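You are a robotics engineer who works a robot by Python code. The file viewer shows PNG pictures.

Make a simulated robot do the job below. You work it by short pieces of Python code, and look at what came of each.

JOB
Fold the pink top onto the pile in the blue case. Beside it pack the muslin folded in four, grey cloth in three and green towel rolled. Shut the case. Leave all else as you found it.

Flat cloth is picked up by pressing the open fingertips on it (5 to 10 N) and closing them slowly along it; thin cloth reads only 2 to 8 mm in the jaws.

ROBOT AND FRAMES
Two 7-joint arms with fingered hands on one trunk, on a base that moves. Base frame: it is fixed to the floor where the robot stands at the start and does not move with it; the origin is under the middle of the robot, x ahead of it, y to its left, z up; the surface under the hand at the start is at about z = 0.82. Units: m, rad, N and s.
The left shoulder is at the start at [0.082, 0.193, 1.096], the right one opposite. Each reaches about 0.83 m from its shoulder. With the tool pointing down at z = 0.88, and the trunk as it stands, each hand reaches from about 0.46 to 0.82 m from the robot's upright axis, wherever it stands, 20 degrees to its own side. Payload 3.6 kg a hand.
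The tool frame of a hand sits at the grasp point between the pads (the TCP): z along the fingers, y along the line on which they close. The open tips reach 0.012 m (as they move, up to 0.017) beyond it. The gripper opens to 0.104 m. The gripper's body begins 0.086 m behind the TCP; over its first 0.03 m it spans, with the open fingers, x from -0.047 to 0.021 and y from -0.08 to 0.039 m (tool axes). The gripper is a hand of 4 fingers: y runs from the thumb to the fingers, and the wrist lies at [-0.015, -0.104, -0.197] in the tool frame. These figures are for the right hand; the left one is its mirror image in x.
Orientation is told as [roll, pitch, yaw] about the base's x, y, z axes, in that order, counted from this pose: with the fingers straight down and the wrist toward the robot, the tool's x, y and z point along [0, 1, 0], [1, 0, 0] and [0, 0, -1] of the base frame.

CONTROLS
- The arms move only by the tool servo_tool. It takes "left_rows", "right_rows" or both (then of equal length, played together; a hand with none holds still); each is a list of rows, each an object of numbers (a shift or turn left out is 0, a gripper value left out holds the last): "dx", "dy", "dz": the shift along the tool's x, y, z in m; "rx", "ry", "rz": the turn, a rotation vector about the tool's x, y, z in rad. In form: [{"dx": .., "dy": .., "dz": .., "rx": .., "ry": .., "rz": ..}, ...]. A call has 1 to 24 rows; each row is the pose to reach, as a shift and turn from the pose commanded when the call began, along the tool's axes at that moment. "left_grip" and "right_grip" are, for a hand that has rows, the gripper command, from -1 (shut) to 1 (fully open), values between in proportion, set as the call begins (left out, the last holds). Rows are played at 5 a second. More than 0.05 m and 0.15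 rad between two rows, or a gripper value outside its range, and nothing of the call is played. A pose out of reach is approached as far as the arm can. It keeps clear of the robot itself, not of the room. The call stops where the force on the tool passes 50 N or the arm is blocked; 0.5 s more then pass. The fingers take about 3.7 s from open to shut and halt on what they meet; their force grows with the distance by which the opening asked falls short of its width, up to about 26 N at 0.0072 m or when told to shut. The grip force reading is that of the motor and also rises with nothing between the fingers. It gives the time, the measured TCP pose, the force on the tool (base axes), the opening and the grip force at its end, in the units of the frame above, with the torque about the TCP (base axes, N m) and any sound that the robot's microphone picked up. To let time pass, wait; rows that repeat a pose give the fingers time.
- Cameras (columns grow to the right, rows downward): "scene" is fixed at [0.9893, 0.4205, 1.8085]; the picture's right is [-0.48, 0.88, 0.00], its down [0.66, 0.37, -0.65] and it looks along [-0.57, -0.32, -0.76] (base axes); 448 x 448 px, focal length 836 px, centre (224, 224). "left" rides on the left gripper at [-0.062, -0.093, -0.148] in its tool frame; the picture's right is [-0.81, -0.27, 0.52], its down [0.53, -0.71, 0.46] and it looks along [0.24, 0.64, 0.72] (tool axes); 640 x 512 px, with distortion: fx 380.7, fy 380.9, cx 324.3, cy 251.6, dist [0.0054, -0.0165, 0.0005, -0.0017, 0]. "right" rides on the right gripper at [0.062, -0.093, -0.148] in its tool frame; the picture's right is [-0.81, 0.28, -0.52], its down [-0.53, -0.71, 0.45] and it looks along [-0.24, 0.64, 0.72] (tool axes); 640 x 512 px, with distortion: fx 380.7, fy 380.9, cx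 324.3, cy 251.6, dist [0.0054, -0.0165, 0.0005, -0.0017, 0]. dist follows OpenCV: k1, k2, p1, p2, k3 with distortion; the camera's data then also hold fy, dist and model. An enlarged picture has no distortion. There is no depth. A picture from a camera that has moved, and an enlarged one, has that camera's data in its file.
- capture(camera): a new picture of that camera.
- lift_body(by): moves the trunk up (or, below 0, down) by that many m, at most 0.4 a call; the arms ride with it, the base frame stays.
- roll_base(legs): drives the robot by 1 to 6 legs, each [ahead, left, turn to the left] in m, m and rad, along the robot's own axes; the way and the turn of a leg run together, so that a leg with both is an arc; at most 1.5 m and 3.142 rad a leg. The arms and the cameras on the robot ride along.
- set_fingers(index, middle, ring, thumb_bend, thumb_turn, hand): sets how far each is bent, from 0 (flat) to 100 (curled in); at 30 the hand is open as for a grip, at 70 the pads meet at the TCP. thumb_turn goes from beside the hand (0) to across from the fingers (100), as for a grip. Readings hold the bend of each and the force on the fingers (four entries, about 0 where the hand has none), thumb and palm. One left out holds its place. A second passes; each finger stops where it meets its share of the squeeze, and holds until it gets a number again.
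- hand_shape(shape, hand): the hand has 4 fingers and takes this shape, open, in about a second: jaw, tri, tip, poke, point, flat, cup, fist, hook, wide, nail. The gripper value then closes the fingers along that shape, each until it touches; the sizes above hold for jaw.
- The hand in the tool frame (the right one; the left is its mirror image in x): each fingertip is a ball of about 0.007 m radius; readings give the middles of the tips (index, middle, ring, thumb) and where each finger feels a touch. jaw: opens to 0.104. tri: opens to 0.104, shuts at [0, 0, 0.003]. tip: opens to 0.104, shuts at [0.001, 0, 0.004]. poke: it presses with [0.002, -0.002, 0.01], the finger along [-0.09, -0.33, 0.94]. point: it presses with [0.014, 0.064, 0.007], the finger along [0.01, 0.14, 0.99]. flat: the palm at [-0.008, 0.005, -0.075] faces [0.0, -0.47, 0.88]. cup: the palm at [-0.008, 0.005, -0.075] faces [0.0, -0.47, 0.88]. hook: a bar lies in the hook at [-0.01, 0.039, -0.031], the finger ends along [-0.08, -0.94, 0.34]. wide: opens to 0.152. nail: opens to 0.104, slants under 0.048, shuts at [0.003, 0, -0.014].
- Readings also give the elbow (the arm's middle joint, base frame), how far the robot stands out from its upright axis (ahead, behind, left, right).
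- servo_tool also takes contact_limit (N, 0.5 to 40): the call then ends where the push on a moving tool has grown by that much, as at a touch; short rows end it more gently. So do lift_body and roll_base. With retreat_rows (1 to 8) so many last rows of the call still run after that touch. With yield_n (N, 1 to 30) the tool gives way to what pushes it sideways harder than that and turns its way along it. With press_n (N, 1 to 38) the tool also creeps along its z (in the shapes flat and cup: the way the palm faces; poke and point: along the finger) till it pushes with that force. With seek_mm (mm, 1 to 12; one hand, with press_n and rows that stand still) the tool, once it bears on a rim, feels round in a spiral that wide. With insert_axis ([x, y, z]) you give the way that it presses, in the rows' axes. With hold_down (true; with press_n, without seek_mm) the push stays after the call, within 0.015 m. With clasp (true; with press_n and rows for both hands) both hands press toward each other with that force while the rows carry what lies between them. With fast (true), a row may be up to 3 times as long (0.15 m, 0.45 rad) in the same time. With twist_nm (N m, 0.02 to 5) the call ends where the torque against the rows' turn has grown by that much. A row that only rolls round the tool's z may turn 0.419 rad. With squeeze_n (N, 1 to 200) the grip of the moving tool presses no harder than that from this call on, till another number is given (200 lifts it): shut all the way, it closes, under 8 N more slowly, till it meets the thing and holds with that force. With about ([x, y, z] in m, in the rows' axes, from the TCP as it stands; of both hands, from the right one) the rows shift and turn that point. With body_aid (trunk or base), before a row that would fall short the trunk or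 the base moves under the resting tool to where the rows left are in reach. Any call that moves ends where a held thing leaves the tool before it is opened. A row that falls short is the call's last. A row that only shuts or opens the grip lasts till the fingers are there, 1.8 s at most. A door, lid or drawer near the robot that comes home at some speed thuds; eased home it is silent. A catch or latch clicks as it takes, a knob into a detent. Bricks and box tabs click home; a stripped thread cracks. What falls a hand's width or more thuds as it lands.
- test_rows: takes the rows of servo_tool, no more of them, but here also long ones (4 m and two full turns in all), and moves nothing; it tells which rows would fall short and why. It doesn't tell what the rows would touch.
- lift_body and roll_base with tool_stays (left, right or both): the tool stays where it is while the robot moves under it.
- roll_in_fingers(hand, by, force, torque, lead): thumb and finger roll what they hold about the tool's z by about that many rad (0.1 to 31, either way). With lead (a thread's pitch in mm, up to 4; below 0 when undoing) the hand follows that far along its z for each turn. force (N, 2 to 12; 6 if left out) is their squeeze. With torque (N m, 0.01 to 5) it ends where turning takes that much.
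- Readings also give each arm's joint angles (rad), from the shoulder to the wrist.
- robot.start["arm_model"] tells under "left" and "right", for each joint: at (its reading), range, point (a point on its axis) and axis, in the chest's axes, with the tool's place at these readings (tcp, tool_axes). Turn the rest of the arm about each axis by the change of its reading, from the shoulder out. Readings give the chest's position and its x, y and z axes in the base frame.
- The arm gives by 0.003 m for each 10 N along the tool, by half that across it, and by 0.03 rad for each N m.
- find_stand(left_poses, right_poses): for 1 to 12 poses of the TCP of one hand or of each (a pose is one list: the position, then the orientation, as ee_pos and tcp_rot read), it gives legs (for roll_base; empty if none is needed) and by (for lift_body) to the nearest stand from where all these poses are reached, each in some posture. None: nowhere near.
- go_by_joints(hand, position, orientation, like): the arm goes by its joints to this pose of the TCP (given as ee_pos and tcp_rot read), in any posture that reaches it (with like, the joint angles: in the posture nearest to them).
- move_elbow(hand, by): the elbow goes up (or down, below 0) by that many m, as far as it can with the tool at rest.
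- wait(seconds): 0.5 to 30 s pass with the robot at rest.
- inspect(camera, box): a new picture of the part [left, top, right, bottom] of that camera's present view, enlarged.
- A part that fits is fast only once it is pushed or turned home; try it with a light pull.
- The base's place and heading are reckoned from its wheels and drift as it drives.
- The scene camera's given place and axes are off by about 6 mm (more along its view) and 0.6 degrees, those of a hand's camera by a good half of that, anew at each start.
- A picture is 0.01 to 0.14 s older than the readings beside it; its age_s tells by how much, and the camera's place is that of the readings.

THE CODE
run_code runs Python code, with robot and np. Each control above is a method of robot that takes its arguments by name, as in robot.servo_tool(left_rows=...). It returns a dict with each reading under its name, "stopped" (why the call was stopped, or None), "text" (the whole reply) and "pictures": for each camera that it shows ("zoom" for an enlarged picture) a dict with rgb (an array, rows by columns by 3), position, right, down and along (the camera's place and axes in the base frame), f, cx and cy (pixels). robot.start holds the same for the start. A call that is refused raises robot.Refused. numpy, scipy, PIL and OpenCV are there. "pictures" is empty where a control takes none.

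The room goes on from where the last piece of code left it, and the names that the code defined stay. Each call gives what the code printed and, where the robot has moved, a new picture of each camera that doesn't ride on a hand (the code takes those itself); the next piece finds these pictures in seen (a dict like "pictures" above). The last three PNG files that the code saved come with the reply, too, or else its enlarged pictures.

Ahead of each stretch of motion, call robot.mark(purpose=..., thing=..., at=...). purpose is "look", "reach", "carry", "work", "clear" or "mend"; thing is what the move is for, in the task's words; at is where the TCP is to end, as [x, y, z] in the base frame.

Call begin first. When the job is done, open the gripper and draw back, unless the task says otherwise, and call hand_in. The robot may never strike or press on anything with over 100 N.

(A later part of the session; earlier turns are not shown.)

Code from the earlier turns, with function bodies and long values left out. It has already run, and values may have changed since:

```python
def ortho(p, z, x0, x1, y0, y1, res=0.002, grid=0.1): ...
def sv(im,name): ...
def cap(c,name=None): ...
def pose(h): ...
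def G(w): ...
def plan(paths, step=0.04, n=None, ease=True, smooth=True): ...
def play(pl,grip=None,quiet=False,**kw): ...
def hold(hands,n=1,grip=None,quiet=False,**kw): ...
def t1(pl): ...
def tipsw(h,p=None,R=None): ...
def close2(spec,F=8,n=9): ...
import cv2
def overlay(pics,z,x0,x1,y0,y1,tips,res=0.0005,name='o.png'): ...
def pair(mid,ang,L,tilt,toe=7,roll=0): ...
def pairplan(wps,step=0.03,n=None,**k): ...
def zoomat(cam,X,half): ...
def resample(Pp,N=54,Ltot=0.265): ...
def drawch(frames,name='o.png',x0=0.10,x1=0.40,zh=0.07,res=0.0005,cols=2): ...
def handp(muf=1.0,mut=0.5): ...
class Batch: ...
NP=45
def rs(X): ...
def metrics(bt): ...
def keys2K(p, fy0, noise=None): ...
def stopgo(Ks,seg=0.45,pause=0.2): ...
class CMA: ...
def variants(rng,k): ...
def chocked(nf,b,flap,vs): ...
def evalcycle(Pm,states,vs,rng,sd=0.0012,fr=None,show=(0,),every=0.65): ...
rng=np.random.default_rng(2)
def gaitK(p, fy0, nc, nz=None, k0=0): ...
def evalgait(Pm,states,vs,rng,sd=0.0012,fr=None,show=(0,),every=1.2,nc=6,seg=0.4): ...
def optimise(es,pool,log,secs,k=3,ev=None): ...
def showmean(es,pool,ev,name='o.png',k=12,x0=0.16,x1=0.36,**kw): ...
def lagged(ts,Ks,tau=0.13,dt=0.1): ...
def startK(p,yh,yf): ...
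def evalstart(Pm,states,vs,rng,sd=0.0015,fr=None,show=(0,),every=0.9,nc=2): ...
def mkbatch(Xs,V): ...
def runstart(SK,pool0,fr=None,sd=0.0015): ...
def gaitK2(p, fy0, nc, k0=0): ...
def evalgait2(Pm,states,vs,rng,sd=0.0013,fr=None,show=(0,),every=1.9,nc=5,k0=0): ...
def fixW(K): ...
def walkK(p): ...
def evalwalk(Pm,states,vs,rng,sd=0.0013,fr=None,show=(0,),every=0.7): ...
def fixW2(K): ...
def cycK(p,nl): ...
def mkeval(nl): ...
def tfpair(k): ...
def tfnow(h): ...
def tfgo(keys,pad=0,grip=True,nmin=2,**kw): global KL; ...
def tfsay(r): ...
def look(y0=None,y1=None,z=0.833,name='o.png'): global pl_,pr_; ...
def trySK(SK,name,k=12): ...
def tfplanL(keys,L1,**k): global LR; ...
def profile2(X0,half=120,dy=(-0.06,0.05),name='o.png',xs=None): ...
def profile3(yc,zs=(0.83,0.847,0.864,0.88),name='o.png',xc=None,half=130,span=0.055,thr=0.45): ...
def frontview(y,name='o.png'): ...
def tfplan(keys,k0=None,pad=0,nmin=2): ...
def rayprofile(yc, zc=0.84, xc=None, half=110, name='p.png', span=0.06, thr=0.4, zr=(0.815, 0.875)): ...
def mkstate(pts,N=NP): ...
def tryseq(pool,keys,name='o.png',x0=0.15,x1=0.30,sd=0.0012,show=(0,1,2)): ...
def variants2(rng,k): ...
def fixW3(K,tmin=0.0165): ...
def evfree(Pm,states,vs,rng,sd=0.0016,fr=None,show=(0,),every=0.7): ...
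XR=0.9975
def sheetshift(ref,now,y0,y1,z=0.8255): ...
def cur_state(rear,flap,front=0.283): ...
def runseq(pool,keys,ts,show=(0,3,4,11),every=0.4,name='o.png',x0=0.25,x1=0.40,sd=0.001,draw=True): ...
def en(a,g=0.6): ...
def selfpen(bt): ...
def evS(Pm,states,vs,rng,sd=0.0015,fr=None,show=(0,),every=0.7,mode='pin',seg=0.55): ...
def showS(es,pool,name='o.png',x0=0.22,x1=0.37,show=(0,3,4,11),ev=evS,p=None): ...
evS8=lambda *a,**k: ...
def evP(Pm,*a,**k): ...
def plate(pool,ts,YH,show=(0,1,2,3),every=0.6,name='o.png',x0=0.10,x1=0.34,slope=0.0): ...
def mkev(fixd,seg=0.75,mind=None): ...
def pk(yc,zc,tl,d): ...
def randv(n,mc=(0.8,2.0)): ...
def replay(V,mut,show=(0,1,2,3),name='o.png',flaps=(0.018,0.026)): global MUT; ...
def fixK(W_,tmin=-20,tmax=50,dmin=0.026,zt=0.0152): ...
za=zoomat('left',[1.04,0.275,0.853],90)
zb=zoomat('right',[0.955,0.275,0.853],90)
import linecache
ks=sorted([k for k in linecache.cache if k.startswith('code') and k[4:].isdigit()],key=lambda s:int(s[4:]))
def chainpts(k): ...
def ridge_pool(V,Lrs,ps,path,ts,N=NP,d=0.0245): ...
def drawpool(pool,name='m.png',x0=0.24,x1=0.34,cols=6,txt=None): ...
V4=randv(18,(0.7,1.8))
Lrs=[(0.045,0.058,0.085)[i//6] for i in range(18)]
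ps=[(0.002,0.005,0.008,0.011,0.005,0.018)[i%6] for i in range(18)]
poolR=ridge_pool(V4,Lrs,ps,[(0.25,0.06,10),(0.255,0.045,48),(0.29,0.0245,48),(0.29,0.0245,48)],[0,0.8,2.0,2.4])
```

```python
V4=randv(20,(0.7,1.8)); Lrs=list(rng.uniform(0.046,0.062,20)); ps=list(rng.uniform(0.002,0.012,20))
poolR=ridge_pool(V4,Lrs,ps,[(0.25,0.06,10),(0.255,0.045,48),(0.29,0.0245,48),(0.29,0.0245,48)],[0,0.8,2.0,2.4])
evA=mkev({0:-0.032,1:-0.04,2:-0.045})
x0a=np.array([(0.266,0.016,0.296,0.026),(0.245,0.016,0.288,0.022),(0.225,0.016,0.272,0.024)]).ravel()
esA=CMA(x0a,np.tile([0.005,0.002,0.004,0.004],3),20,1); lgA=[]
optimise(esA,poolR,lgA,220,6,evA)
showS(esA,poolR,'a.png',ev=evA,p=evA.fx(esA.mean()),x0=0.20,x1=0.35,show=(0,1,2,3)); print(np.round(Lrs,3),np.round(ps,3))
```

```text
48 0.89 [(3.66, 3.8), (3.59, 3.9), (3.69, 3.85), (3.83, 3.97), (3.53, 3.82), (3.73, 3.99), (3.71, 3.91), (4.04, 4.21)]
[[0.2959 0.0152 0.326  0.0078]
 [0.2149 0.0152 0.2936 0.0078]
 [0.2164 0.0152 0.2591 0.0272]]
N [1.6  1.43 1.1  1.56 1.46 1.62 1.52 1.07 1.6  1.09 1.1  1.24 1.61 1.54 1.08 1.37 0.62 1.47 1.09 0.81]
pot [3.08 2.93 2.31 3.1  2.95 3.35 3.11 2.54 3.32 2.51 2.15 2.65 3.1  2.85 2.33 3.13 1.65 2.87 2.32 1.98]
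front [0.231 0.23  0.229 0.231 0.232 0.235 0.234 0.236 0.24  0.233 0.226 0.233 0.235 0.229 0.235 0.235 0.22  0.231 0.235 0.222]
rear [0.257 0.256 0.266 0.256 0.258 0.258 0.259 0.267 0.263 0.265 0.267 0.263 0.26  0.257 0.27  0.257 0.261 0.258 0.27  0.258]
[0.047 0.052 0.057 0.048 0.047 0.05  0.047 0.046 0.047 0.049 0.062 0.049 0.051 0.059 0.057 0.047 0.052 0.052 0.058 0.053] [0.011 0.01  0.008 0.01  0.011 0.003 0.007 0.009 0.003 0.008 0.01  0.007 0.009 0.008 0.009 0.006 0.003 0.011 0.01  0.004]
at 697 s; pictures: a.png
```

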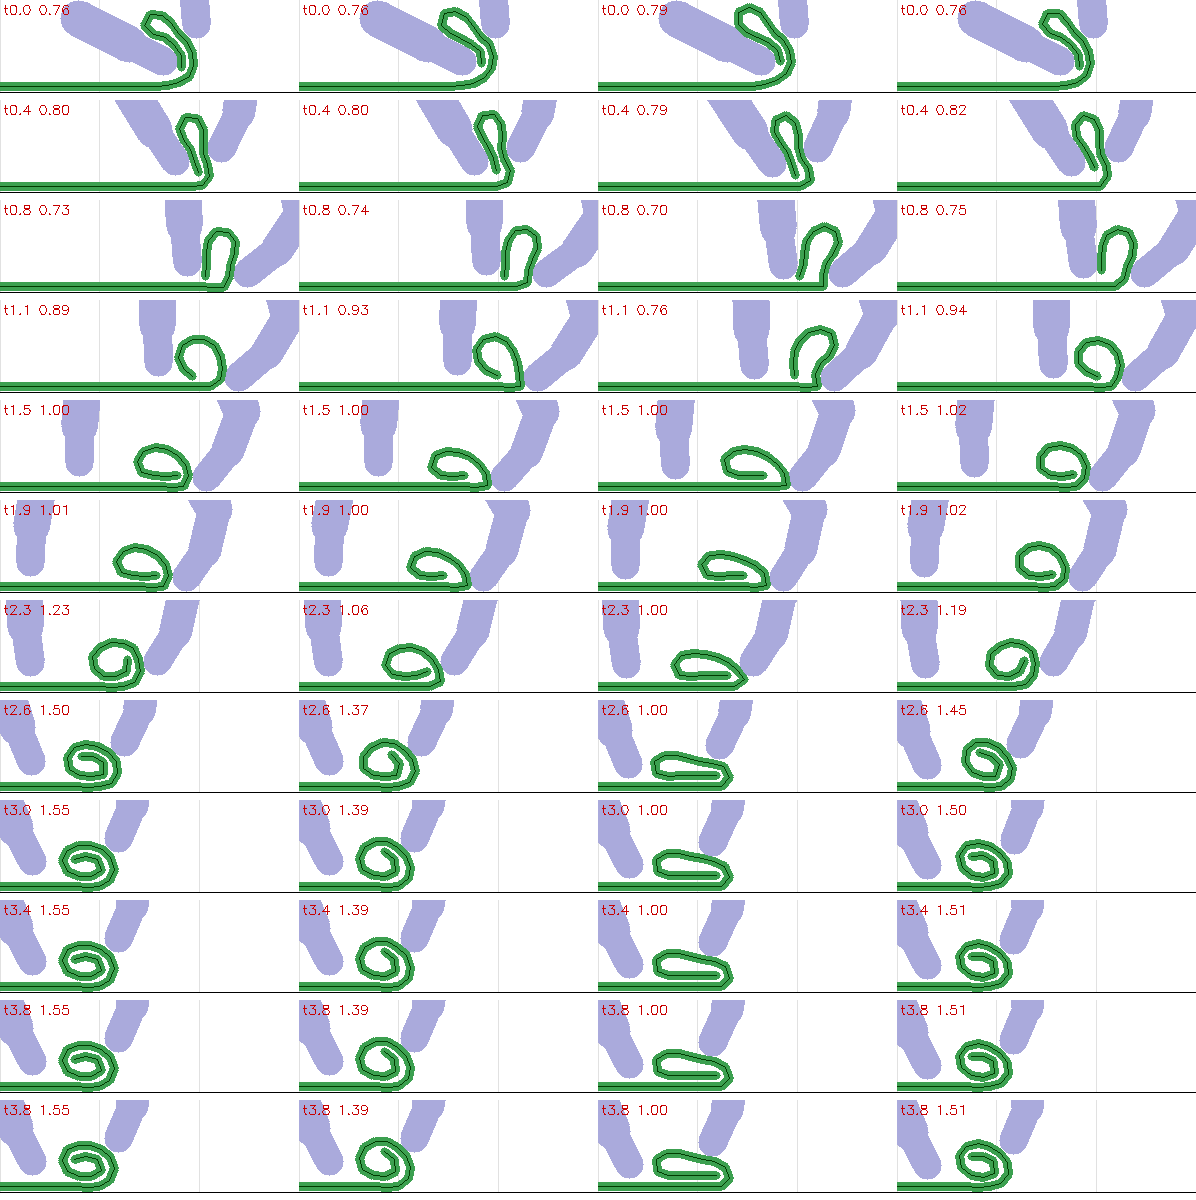

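```python
def ridge_init(V,Lrs,ps,c0=(0.27,0.06,8),N=NP):
    P_=ridge_pool(V,Lrs,ps,[(c0[0]-0.012,c0[1]+0.008,c0[2]),c0,c0],[0,0.5,1.0],N); ds=0.265/(N-1); sh=(N-1-np.arange(N))*ds; out=[]
    c=c0[0]+1j*c0[1]; ey=np.exp(1j*np.radians(c0[2]))
    for ((X,K,_),v),Lr,p in zip(P_,Lrs,ps):
        i1=int(np.argsort(np.abs(sh-p-0.002))[:2].min()); i2=int(np.argsort(np.abs(sh-p-Lr))[:2].min()); idx=[i1,i1+1,i2,i2+1]
        out.append(((X,K,(idx,((X[idx,0]+1j*X[idx,1])-c)/ey)),v))
    return out
def playW(bt,ts,K,W,trel,fr=None,every=0.5,show=(0,)):
    ts=np.array(ts); K=np.array(K); I=np.array([w[0] for w in W]); Rl=np.array([w[1] for w in W]); B=np.arange(bt.n)[:,None]; n=int(ts[-1]/bt.dt/16); bt.k=0; nxt=0
    def at(t):
        j=min(np.searchsorted(ts,t,'right')-1,len(ts)-2); u=(t-ts[j])/(ts[j+1]-ts[j]); k=K[:,j]*(1-u)+K[:,j+1]*u
        c=((k[:,0]+k[:,2])+1j*(k[:,1]+k[:,3]))/2; D=(k[:,2]-k[:,0])+1j*(k[:,3]-k[:,1]); return chainpts(k),c[:,None]+Rl*(D/np.abs(D))[:,None]
    for i in range(n+1):
        t=i*16*bt.dt; C,w0=at(t); C1,w1=at(t+16*bt.dt); CV=(C1-C)/(16*bt.dt); wv=(w1-w0)/(16*bt.dt)
        if fr is not None and (t>=nxt or i==n):
            nxt+=every; tn=bt.turns(); xy=lambda z:np.array([z.real,z.imag])
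            for b in show: fr.setdefault(b,[]).append((bt.X(b),[(xy(C[b,a]),xy(C[b,c]),r) for a,c,r in [(0,1,.007),(1,2,.008),(2,3,.009),(4,5,.007),(5,6,.009)]],'t%.1f %.2f'%(t,tn[b])))
        if i<n:
            for j in range(16):
                bt.step(C+CV*(j*bt.dt),CV)
                if t<trel: bt.Z[B,I]=w0+wv*(j+1)*bt.dt; bt.V[B,I]=wv
def startK(p):
    p=np.array(p); A=[]; pen=0
    for y,z,tl in p[:6].reshape(2,3):
        t2=np.clip(tl,-15,50); k=np.array(pk(y,z,t2,0.0245)); up=max(0,0.0150-k[1],0.008-k[3]); k[[1,3]]+=up; A.append(k); pen+=up+abs(t2-tl)*2e-4
    Bk=p[6:].reshape(-1,4).copy()
    for i,dm in enumerate((0.034,0.040,0.045)[:len(Bk)]):
        q=Bk[i]; c=(q[0]+q[2])/2+1j*(q[1]+q[3])/2; D=(q[2]-q[0])+1j*(q[3]-q[1]); dprev=dm if i==0 else max(dm,dlast); dlast=max(abs(D),dprev); pen+=dlast-abs(D); D=D/abs(D)*dlast/2
        Bk[i]=[(c-D).real,(c-D).imag,(c+D).real,(c+D).imag]
    Bk,pn=fixK(Bk,zt=0.0156); return np.vstack([A,Bk]),pen+pn
def evStart(Pm,states,vs,rng,sd=0.0015,fr=None,show=(0,),every=0.7):
    Xs=[];Ks=[];V=[];P0=[];W=[]; nz=[rng.normal(0,sd,2)[[0,1,0,1]]*[0.7,0.6,0.7,0.6] for _ in vs]
    for p in Pm:
        W_,pn=startK(p)
        for (X,K0,w),v,z in zip(states,vs,nz):
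            K=W_+z; K[2:]+=rng.normal(0,0.0008,(len(K)-2,4))*[1,0.3,1,0.3]; K[:,3]=np.maximum(K[:,3],0.0072); Xs.append(X); Ks.append(np.vstack([K0,K,K[-1]])); V.append(v); P0.append(pn); W.append(w)
    Ks=np.array(Ks); ts,KK=stopgo(Ks,0.6,0.2); bt=mkbatch(Xs,V); playW(bt,*lagged(ts,KK,0.08),W,1.65,fr,every,show); Mx=metrics(bt)
    pen=np.array(P0)*3+selfpen(bt)*100+np.maximum(0,Mx[:,3]-Ks[:,-1,2]-0.010)*30
    return (0.8*Mx[:,0]+np.minimum(Mx[:,1],3.0)-pen).reshape(len(Pm),-1),Mx,bt,Ks
V4=randv(24,(0.7,1.8)); Lrs=list(rng.uniform(0.038,0.054,24)); ps=list(rng.uniform(0.005,0.016,24)); poolS=ridge_init(V4,Lrs,ps)
x0=[0.292,0.03,25, 0.305,0.0145,0, 0.275,0.016,0.316,0.008, 0.250,0.016,0.300,0.012, 0.228,0.016,0.275,0.026]
esS=CMA(x0,[0.006,0.004,12,0.006,0.003,10]+[0.005,0.002,0.004,0.003]*3,20,3); lgS=[]
optimise(esS,poolS,lgS,280,6,evStart)
```

```text
46 0.95 [(3.84, 4.21), (3.88, 4.14), (3.91, 4.15), (4.13, 4.23), (3.69, 4.02), (4.02, 4.11), (3.63, 4.03), (3.56, 4.0)]
at 697 s; pictures: none, as the robot has not moved
```

```python
optimise(esS,poolS,lgS,260,6,evStart)
def showStart(p,pool,name='a.png',show=(0,1,2,3)):
    fr={}; sc,Mx,bt,Ks=evStart([p],[q[0] for q in pool],[q[1] for q in pool],rng,fr=fr,show=show,every=0.4)
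    print(np.round(p[:6],4)); print(np.round(startK(p)[0],4)); print('N',np.round(Mx[:,0],2)); print('pot',np.round(Mx[:,1],2)); print('front',np.round(Mx[:,2],3)); print('rear',np.round(Mx[:,3],3))
    n=len(fr[show[0]]); drawch([fr[b][i] for i in range(n) for b in show],name,x0=0.20,x1=0.35,zh=0.05,cols=len(show),res=0.0005); return bt,Ks
showStart(esS.mean(),poolS); print(np.round(Lrs,3),np.round(ps,3))
```

```text
88 0.81 [(4.09, 4.15), (4.16, 4.26), (3.79, 3.98), (4.08, 4.13), (4.18, 4.29), (3.52, 3.78), (4.31, 4.34), (3.78, 4.03)]
[  0.2865   0.0409 -25.8323   0.3429   0.0144 -17.6697]
[[0.2747 0.044  0.2983 0.0377]
 [0.3311 0.0176 0.3548 0.0112]
 [0.271  0.0278 0.3428 0.0078]
 [0.2396 0.0209 0.3246 0.0187]
 [0.2094 0.0163 0.2932 0.0301]]
N [1.61 1.6  1.86 1.69 1.06 1.58 1.71 1.72 1.57 1.57 1.57 1.67 1.67 1.72 1.74 1.77 1.69 1.72 1.67 1.59 1.61 1.61 1.67 0.38]
pot [2.88 2.53 3.19 2.92 2.12 2.91 2.9  3.11 2.61 2.69 3.23 2.94 2.91 3.18 3.24 3.11 3.   3.2  3.03 3.01 2.7  3.12 2.92 1.18]
front [0.269 0.263 0.272 0.268 0.283 0.27  0.267 0.273 0.268 0.266 0.28  0.272 0.264 0.271 0.269 0.273 0.274 0.27  0.269 0.278 0.267 0.271 0.267 0.257]
rear [0.299 0.299 0.298 0.296 0.325 0.298 0.296 0.299 0.302 0.299 0.303 0.301 0.292 0.296 0.293 0.299 0.301 0.294 0.296 0.305 0.299 0.297 0.296 0.318]
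[0.049 0.052 0.039 0.051 0.054 0.04  0.052 0.049 0.042 0.053 0.039 0.052 0.046 0.045 0.045 0.046 0.038 0.042 0.047 0.047 0.046 0.043 0.046 0.039] [0.01  0.016 0.013 0.009 0.014 0.011 0.009 0.007 0.015 0.011 0.005 0.008 0.012 0.009 0.008 0.01  0.013 0.01  0.009 0.008 0.014 0.01  0.012 0.006]
at 697 s; pictures: a.png
```

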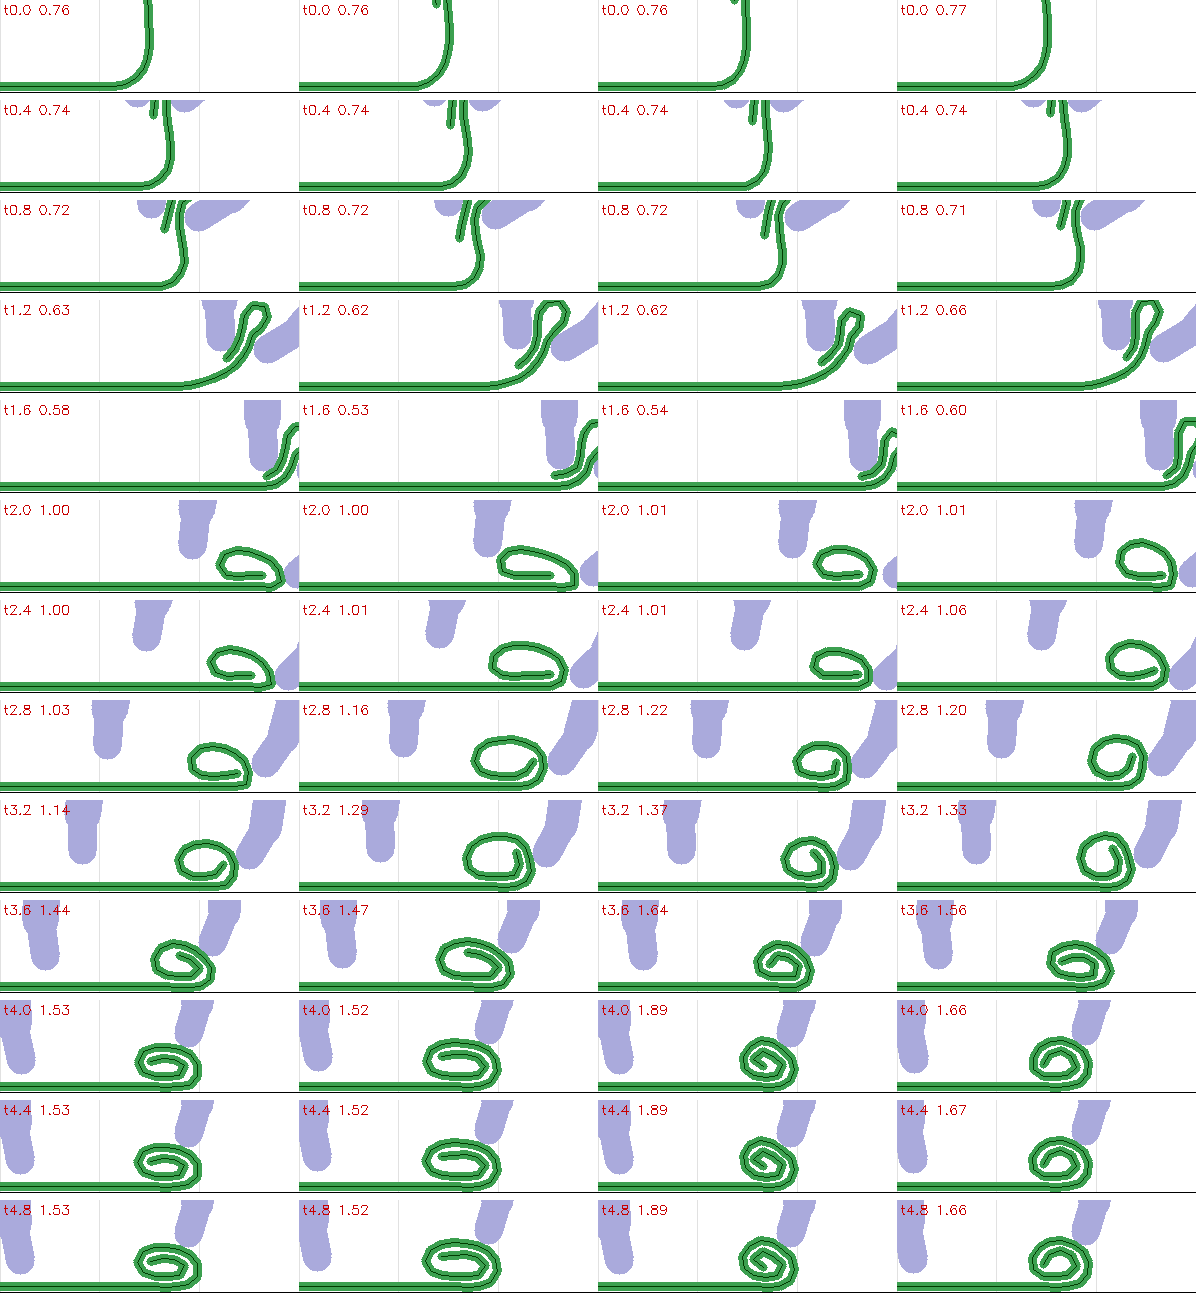

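```python
def startK(p):
    p=np.array(p); A=[]; pen=0
    for y,z,tl in p[:6].reshape(2,3):
        t2=np.clip(tl,-15,50); k=np.array(pk(y,z,t2,0.0245)); up=max(0,0.0160-k[1],0.008-k[3]); k[[1,3]]+=up; A.append(k); pen+=up+abs(t2-tl)*2e-4
    Bk=[]
    for (fy,fz,tz),d in zip(p[6:].reshape(-1,3),(0.040,0.056,0.066,0.066)):
        f2=np.clip(fz,0.0078,0.05); t2=np.clip(np.clip(tz,f2-d*0.6,f2+d*0.33),0.0165,0.06); pen+=abs(f2-fz)+abs(t2-tz); Bk.append([fy-np.sqrt(d*d-(t2-f2)**2),t2,fy,f2])
    return np.vstack([A,Bk]),pen
pA=np.array([0.2865,0.041,-15,0.343,0.0144,-15, 0.349,0.008,0.020, 0.340,0.009,0.024, 0.322,0.019,0.021, 0.295,0.030,0.018])
def testsizes(p,N,combos,m=6):
    V=randv(len(combos)*m,(0.7,1.8)); L_=[c[0] for c in combos for _ in range(m)]; p_=[c[1] for c in combos for _ in range(m)]; pool=ridge_init(V,L_,p_,N=N)
    sc,Mx,bt,Ks=evStart([p],[q[0] for q in pool],[q[1] for q in pool],rng)
    for i,c in enumerate(combos): print(N,c,'N',np.round(Mx[i*m:i*m+m,0],2),'pot',np.round(Mx[i*m:i*m+m,1],2))
    return pool
combos=[(0.024,0.014),(0.034,0.014),(0.044,0.014),(0.024,0.02),(0.034,0.02),(0.044,0.008),(0.054,0.008)]
p45=testsizes(pA,45,combos); p25=testsizes(pA,25,combos)
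```

```text
45 (0.024, 0.014) N [1.53 0.62 1.58 1.58 1.58 1.4 ] pot [3.37 1.59 3.41 3.41 3.37 3.16]
45 (0.034, 0.014) N [1.71 1.6  1.53 1.58 1.63 1.09] pot [3.19 3.04 3.07 3.14 3.15 2.37]
45 (0.044, 0.014) N [1.57 1.53 1.59 1.59 1.46 0.63] pot [2.81 2.76 2.84 2.85 2.72 2.15]
45 (0.024, 0.02) N [1.46 1.33 1.41 1.08 1.37 1.4 ] pot [2.96 2.9  2.93 2.63 2.91 2.85]
45 (0.034, 0.02) N [1.37 1.09 1.53 1.1  1.2  1.49] pot [2.57 2.29 2.71 2.42 2.38 2.67]
45 (0.044, 0.008) N [1.66 1.78 1.7  1.64 1.77 1.68] pot [3.11 3.34 3.26 3.1  3.33 3.12]
45 (0.054, 0.008) N [1.68 1.62 0.63 1.65 1.63 1.64] pot [2.89 2.86 2.22 2.84 2.87 2.89]
25 (0.024, 0.014) N [1.07 0.64 1.28 0.64 0.65 0.65] pot [2.58 2.74 3.01 2.76 2.83 2.77]
25 (0.034, 0.014) N [0.65 1.38 1.06 1.26 1.09 1.11] pot [2.59 2.76 2.62 2.61 2.67 2.55]
25 (0.044, 0.014) N [1.06 1.07 1.09 1.   1.1  1.08] pot [2.41 2.46 2.38 2.39 2.42 2.44]
25 (0.024, 0.02) N [0.63 0.65 1.31 1.07 0.   1.25] pot [2.64 2.56 2.73 2.67 0.   2.68]
25 (0.034, 0.02) N [1.1  1.08 0.63 1.28 1.09 1.07] pot [2.42 2.43 2.24 2.55 2.36 2.43]
25 (0.044, 0.008) N [1.47 1.36 1.42 1.37 1.35 1.4 ] pot [2.84 2.81 2.93 2.72 2.67 2.76]
25 (0.054, 0.008) N [1.09 1.35 1.09 1.57 1.52 1.35] pot [2.39 2.59 2.4  2.77 2.74 2.66]
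at 697 s; pictures: none, as the robot has not moved
```

```python
robot.mark(purpose='mend',thing='green towel',at=[0.915,0.30,0.842])
r=tfgo([pk(0.292,0.036,25,0.038),pk(0.306,0.019,3,0.038)],grip=False)
pl=pairplan([([XR,0.302,0.848],0,0.166,2,8),([XR,0.296,0.872],0,0.166,2,8),([XR,0.28,0.90],0,0.166,0,8)],step=0.012)
pl2=pairplan([([XR,0.302,0.848],0,0.166,2,8),([XR,0.296,0.872],0,0.166,2,8),([XR,0.27,0.905],0,0.166,0,8),([XR,0.19,0.895],0,0.166,0,8)],step=0.02)
pl={h:[pose(h)]*2+pl2[h] for h in pl2}; print(t1(pl),len(pl['left']))
robot.mark(purpose='reach',thing='green towel',at=[0.915,0.19,0.895])
r=play(pl,grip={'left':G(0.05),'right':G(0.05)})
pl_=cap('left','l'); pr_=cap('right','r')
overlay([pl_,pr_],0.826,0.85,1.15,0.09,0.38,[tipsw('left'),tipsw('right')],res=0.0005)
```

```text
t=699.7 stop=None
  left [0.2921 0.0191 0.3167 0.019 ] tilt 5 F [-0.5, 0.0, 0.0] w 0.0101 gf 0.2
  right [0.2926 0.0199 0.3193 0.0203] tilt 5 F [0.8, 1.1, 1.1] w 0.0147 gf 0.2
['every row is in reach'] 12
t=703.4 stop=None
 left pos=[0.9139 0.1906 0.8959] rot=[-0.3  0.1 82.3] F=[0.0, 0.4, 0.0] w=0.0495 gf=0.0 ff=[0.0, 0.0, 0.0, 0.1, 0.0, 0.1]
 right pos=[1.0805 0.1894 0.8954] rot=[-0.1  0.  98.1] F=[0.2, 0.6, 0.3] w=0.0477 gf=0.0 ff=[0.0, 0.0, 0.0, 0.1, 0.0, 0.0]
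at 703 s; pictures: scene, l.png, r.png, o.png
```

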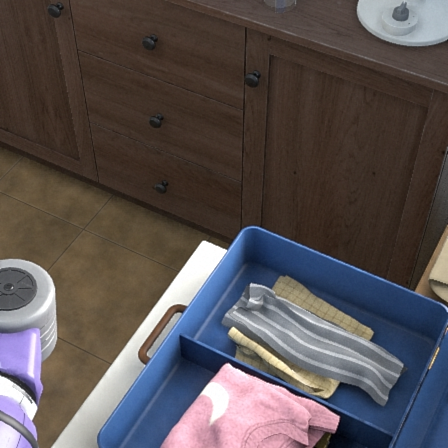

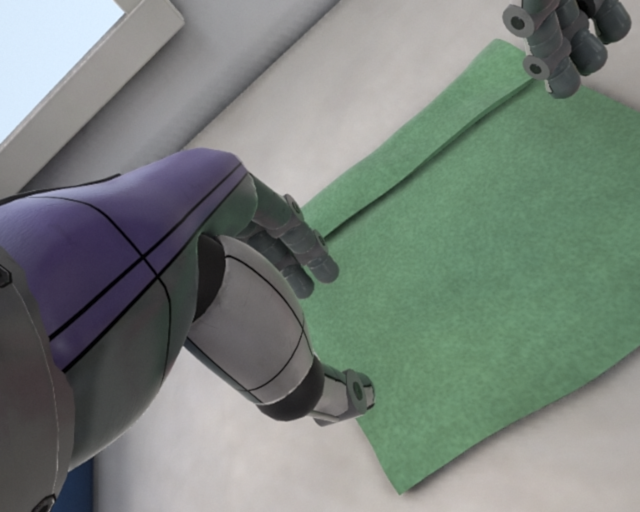

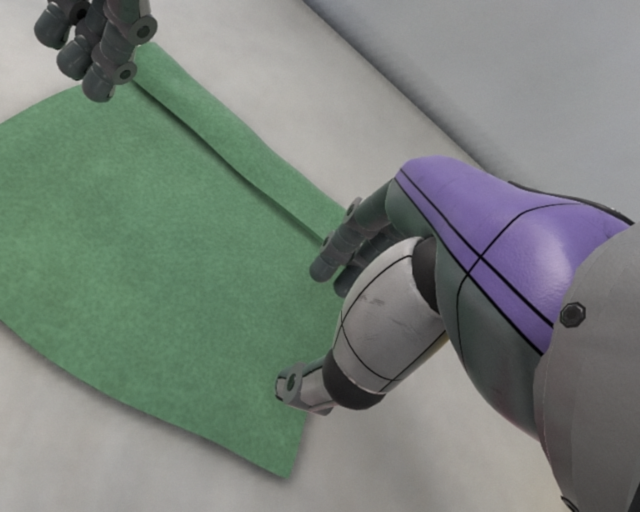

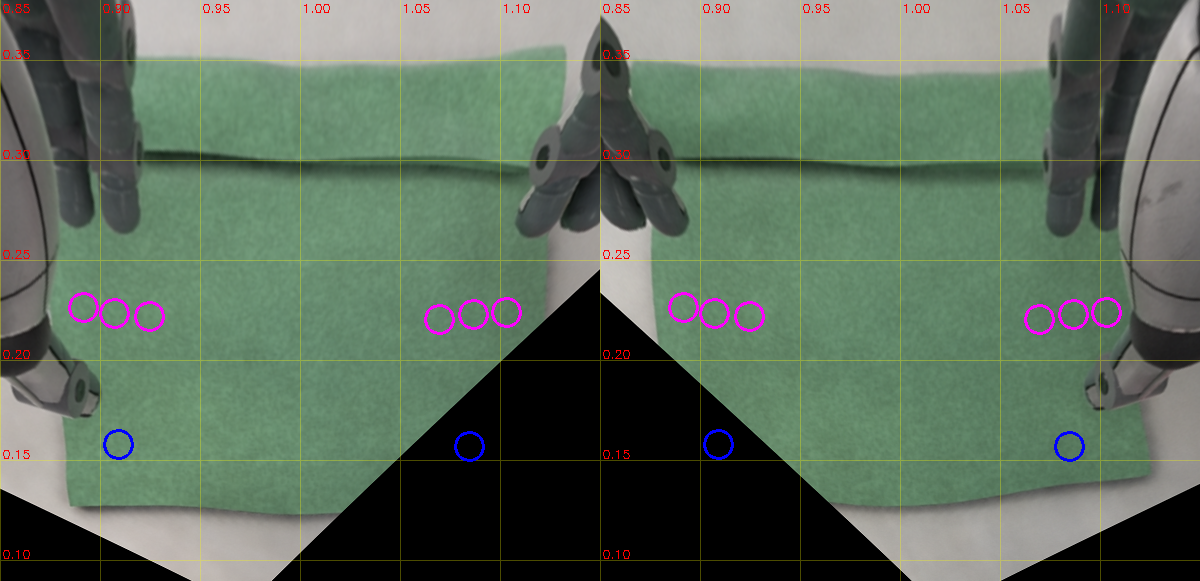

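```python
pts=rayprofile(0.315,zc=0.835,half=60,span=0.035,name='p.png')
za=zoomat('left',[1.10,0.315,0.835],50); zb=zoomat('right',[0.90,0.315,0.835],50)
sv(np.hstack([en(za['rgb'],0.7),en(zb['rgb'],0.7)]),'b.png')
za=zoomat('left',[0.915,0.135,0.826],80); zb=zoomat('right',[1.085,0.14,0.826],80)
sv(np.hstack([ortho(za,0.8255,0.87,0.96,0.10,0.17,0.00015,0.01),ortho(zb,0.8255,1.04,1.13,0.10,0.17,0.00015,0.01)]),'c.png')
```

```text
at 703 s; pictures: p.png, b.png, c.png
```

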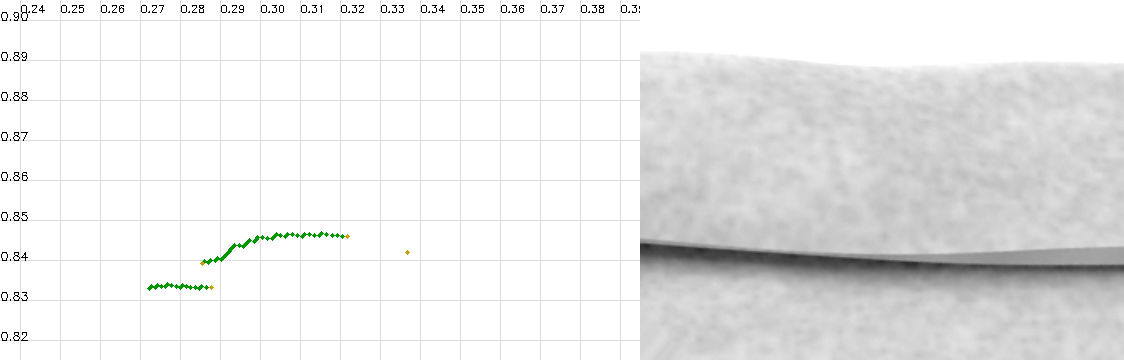

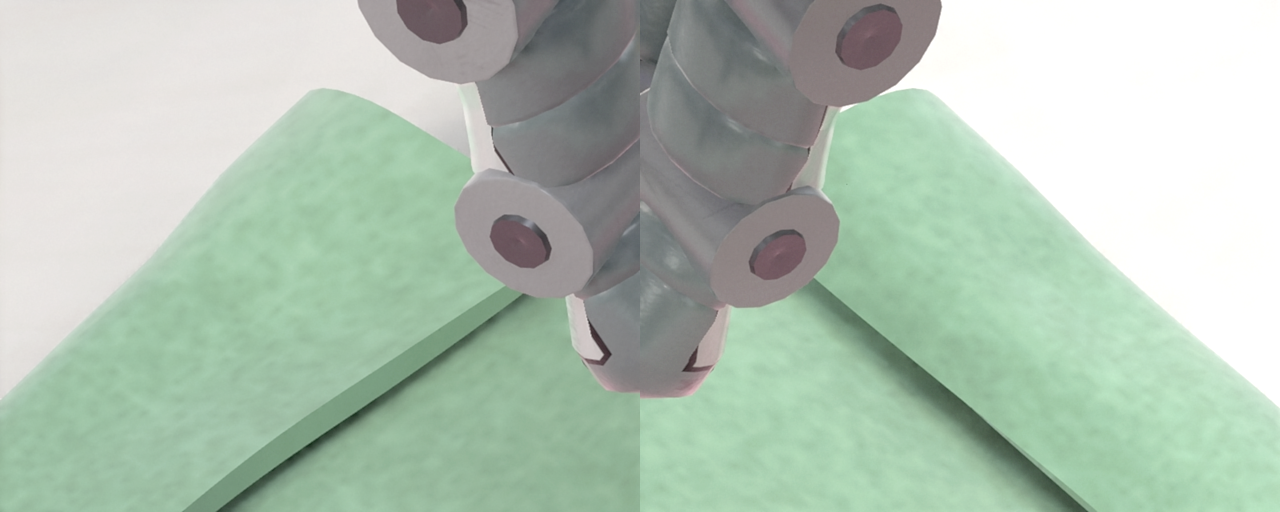

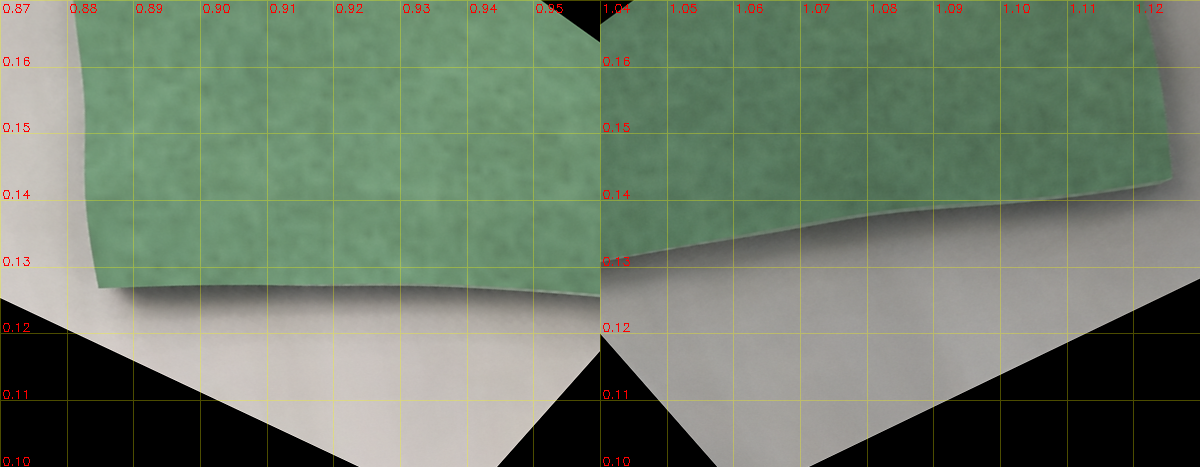

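```python
HY={'left':0.1285,'right':0.1370}
def hempose(h,thumb_y,z,tilt=0.3):
    i=0 if h=='left' else 1; p,R=pair([XR,0.16,z],0,0.166,tilt,8)[i]
    p0,R0=pose(h); tl=R0.T@(tipsw(h)[3]-p0); p=p.copy(); p[1]+=thumb_y-(p+R@tl)[1]; return p,R
A={h:hempose(h,HY[h]-0.001,0.840) for h in HY}; print(A['left'][0],A['right'][0])
pl=plan({h:[A[h]] for h in A},step=0.022); print(t1(pl))
robot.mark(purpose='reach',thing='green towel',at=list(A['left'][0]-[0,0,0.008]))
r=play(pl,quiet=True); tfsay(r)
za=zoomat('left',[0.915,0.135,0.826],100); zb=zoomat('right',[1.085,0.14,0.826],100)
ims=[]
for h,z_,x0 in (('left',za,0.87),('right',zb,1.04)):
    im=ortho(z_,0.8255,x0,x0+0.09,0.10,0.17,0.00015,0.01).copy(); t=tipsw(h)[3]; cv2.circle(im,(int((t[0]-x0)/0.00015),int((0.17-t[1])/0.00015)),47,(0,0,255),2); ims.append(im)
sv(np.hstack(ims),'c.png')
```

```text
[0.9145 0.1601 0.84  ] [1.0805 0.1684 0.84  ]
['every row is in reach']
t=704.7 stop=None
  left [0.1266 0.0151 0.1908 0.0148] tilt 0 F [-0.2, 0.2, -0.2] w 0.0495 gf 0.0
  right [0.1366 0.0147 0.2004 0.0142] tilt -0 F [0.4, 0.8, 0.5] w 0.0477 gf 0.1
at 705 s; pictures: scene, c.png
```

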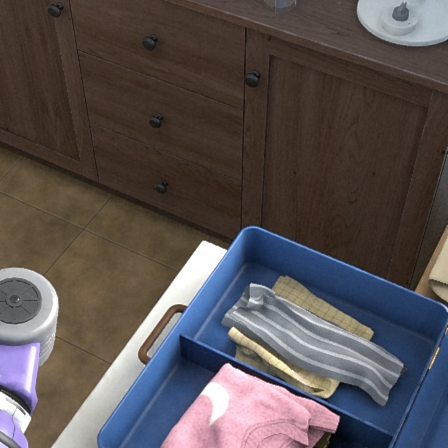

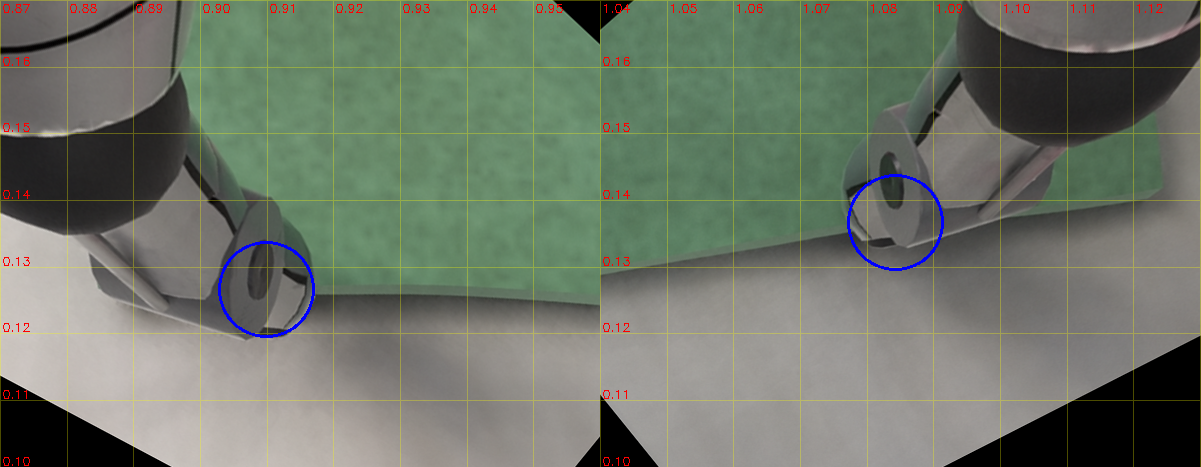

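```python
pl={h:[(pose(h)[0]+[0,dy,-0.003],pose(h)[1]),(pose(h)[0]+[0,dy,-0.006],pose(h)[1])] for h,dy in (('left',0.002),('right',-0.001))}
r=play(pl,quiet=True)
r=hold(['left','right'],n=4,press_n=7); tfsay(r)
robot.mark(purpose='work',thing='green towel',at=[0.9145,0.162,0.832])
r=close2({'left':0.0,'right':0.0},F=7,n=11); tfsay(r)
a0,RL0=pose('left'); b0,RR0=pose('right'); m0=(a0+b0)/2; L0=np.linalg.norm(b0-a0); print(m0,L0)
pl=pairplan([(m0+[0,0.004,0.05],0,L0+0.001,2,8)],step=0.022); print(t1(pl))
r=play(pl)
pl_=cap('left','l'); pr_=cap('right','r'); sv(np.hstack([en(pl_['rgb'],0.8),en(pr_['rgb'],0.8)]),'raw.png')
```

```text
t=706.8 stop=None
 left pos=[0.9151 0.1616 0.8341] rot=[ 0.  -0.7 81.7] F=[-0.5, 0.5, 6.0] w=0.0504 gf=0.1 ff=[0.0, 0.0, 0.1, 0.1, 0.0, 0.0]
 right pos=[1.0805 0.1682 0.8338] rot=[-0.1 -0.4 98.1] F=[1.0, 0.8, 6.2] w=0.0499 gf=0.1 ff=[0.0, 0.0, 0.0, 0.0, 0.0, 0.0]
t=706.8 stop=None
  left [0.1288 0.0107 0.1932 0.0089] tilt 1 F [-0.5, 0.5, 6.0] w 0.0504 gf 0.1
  right [0.1358 0.0085 0.1995 0.0086] tilt 0 F [1.0, 0.8, 6.2] w 0.0499 gf 0.1
t=711.8 stop=None
 left pos=[0.9158 0.1611 0.8351] rot=[ 0.  -0.4 81.7] F=[0.8, -0.7, 6.1] w=0.0000 gf=25.0 ff=[0.0, 0.1, 0.0, 0.0, 0.1, 0.0]
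 right pos=[1.0797 0.168  0.8353] rot=[ 0.1 -0.3 98.1] F=[-0.5, 0.2, 8.5] w=0.0000 gf=25.4 ff=[0.0, 0.0, 0.0, 0.0, 0.0, 0.0]
t=711.8 stop=None
  left [0.1498 0.0087 0.1663 0.0091] tilt 0 F [0.8, -0.7, 6.1] w 0.0000 gf 25.0
  right [0.1594 0.0096 0.173  0.0092] tilt 0 F [-0.5, 0.2, 8.5] w 0.0000 gf 25.4
[0.9978 0.1646 0.8352] 0.16404529862205758
['every row is in reach']
t=712.9 stop=None
 left pos=[0.9146 0.1686 0.8822] rot=[ 0.4 -1.7 82. ] F=[0.8, 0.1, -0.4] w=0.0000 gf=26.0 ff=[0.0, 0.1, 0.0, 0.0, 0.0, 0.1]
 right pos=[1.0802 0.1686 0.8816] rot=[-0.3 -2.  98.1] F=[-1.3, 0.8, 0.7] w=0.0000 gf=25.8 ff=[0.1, 0.0, 0.0, 0.0, 0.0, 0.0]
at 713 s; pictures: scene, l.png, r.png, raw.png
```

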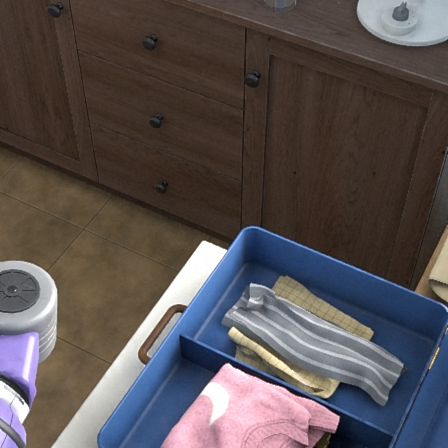

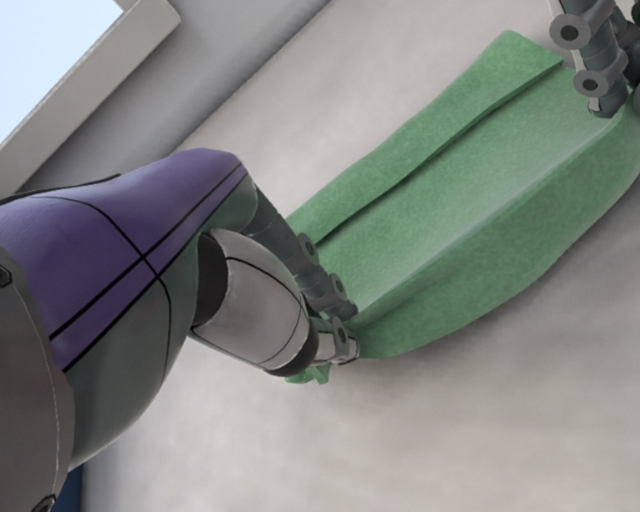

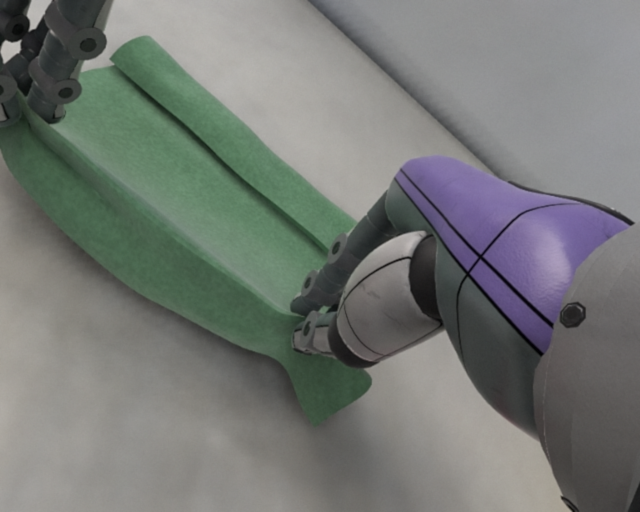

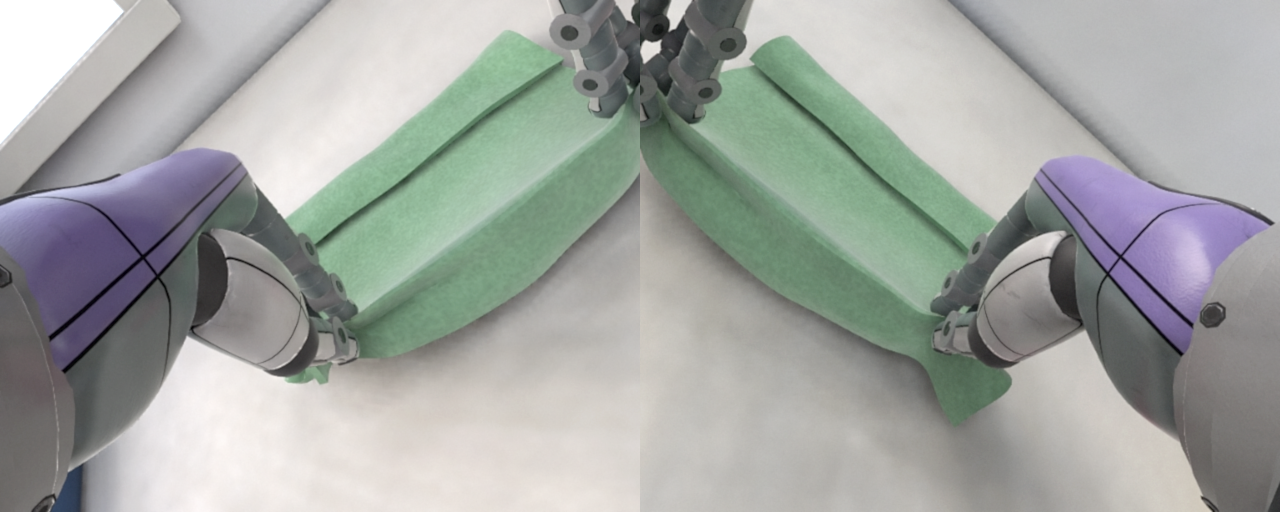

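```python
za=zoomat('left',[0.912,0.162,0.878],75); zb=zoomat('right',[1.085,0.162,0.875],90)
sv(np.hstack([en(za['rgb'],0.7),en(zb['rgb'],0.7)]),'a.png')
za=zoomat('left',[1.065,0.168,0.878],70); zb=zoomat('right',[0.93,0.168,0.878],70)
sv(np.hstack([en(za['rgb'],0.7),en(zb['rgb'],0.7)]),'b.png')
pts=rayprofile(0.165,zc=0.87,half=130,span=0.06,name='p.png')
```

```text
at 713 s; pictures: a.png, b.png, p.png
```

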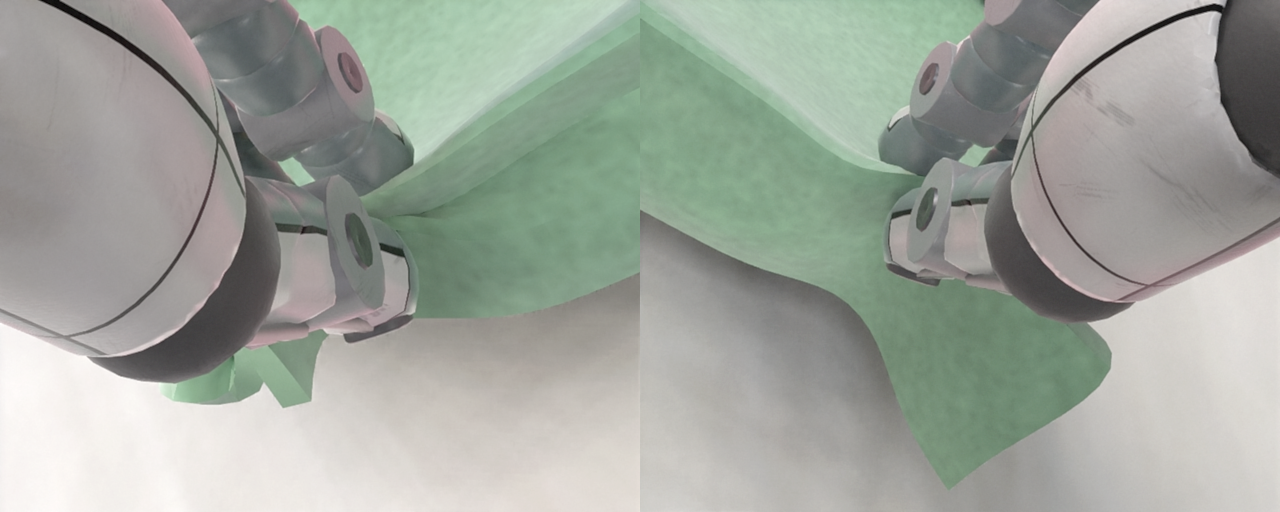

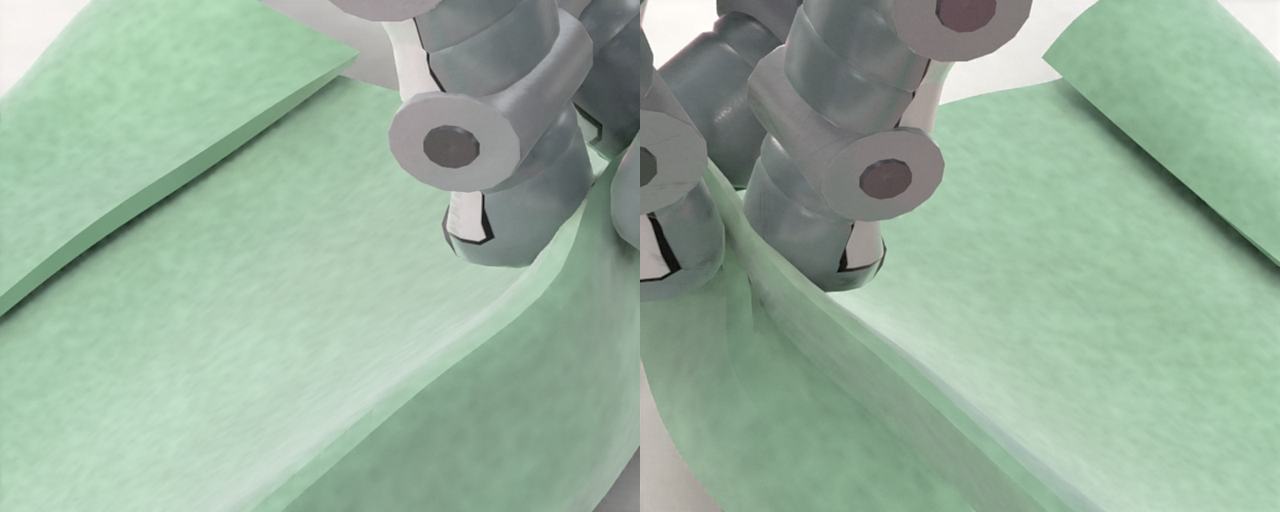

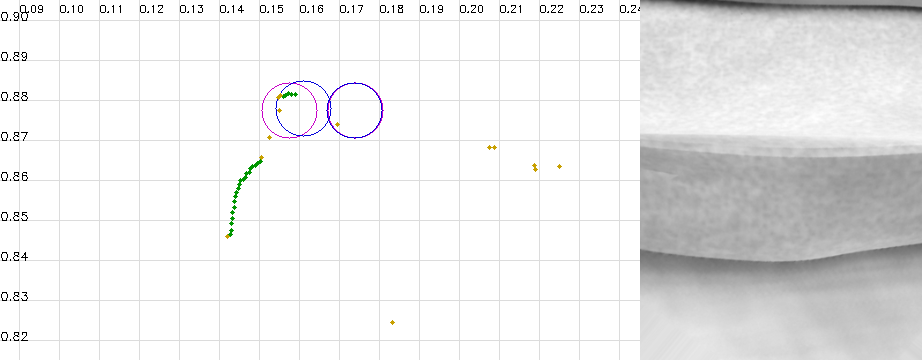

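```python
def ridge_pool2(V,ps,N,c0=(0.27,0.075,5),Lr=0.016):
    n=len(V); ds=0.265/(N-1); Xs=[]; W=[]; ey=np.exp(1j*np.radians(c0[2])); ez=-1j*ey; c=c0[0]+1j*c0[1]; sh=(N-1-np.arange(N))*ds
    for p in ps:
        it=int(np.argmin(np.abs(sh-(p+0.004)-ds/2*0)))      # node at the ridge tip, hem side
        k=np.arange(N)-it; Zs=np.zeros(N,complex); g=0.0031
        for i in range(N):
            if k[i]>=0: Zs[i]=c-g*ey+(k[i]*ds-0.004)*ez
            else:
                s_=(-k[i]-1)*ds+np.sqrt(max(ds**2-4*g*g,0))*0.0-0.004; q=c+g*ey; Lv=c0[1]-0.014
                Zs[i]=q+s_*(-1j) if s_<Lv else (q.real-0.011+0.014j+0.011*np.exp(-1j*(s_-Lv)/0.011) if s_<Lv+0.0173 else q.real-0.011-(s_-Lv-0.0173)+0.003j)
        Xs.append(np.c_[Zs.real,Zs.imag]); idx=[it,it+1,it-2,it-1]
        rel=np.array([-g+0.004j,-g-1j*(ds-0.004),g-1j*(ds-0.004-(ds-2*g)*0.5),g+1j*(0.004+(ds-2*g)*0.5)]); rel[0]+=0; W.append((idx,rel))
    bt=mkbatch(Xs,V); K=np.array(pk(*c0,0.0245)); playW(bt,[0,1.0],np.array([[K,K]]*n),W,9)
    return [((bt.X(b),K,W[b]),V[b]) for b in range(n)]
PSa=list(rng.uniform(0.022,0.036,20)); pT45=ridge_pool2(randv(20,(0.7,1.8)),PSa,41); pT27=ridge_pool2(randv(20,(0.7,1.8)),PSa,27)
xy=lambda z:np.array([z.real,z.imag])
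drawch([(p[0][0],[],'') for p in pT45[:6]+pT27[:6]],'m.png',x0=0.22,x1=0.31,zh=0.095,cols=6)
```

```text
at 713 s; pictures: m.png
```

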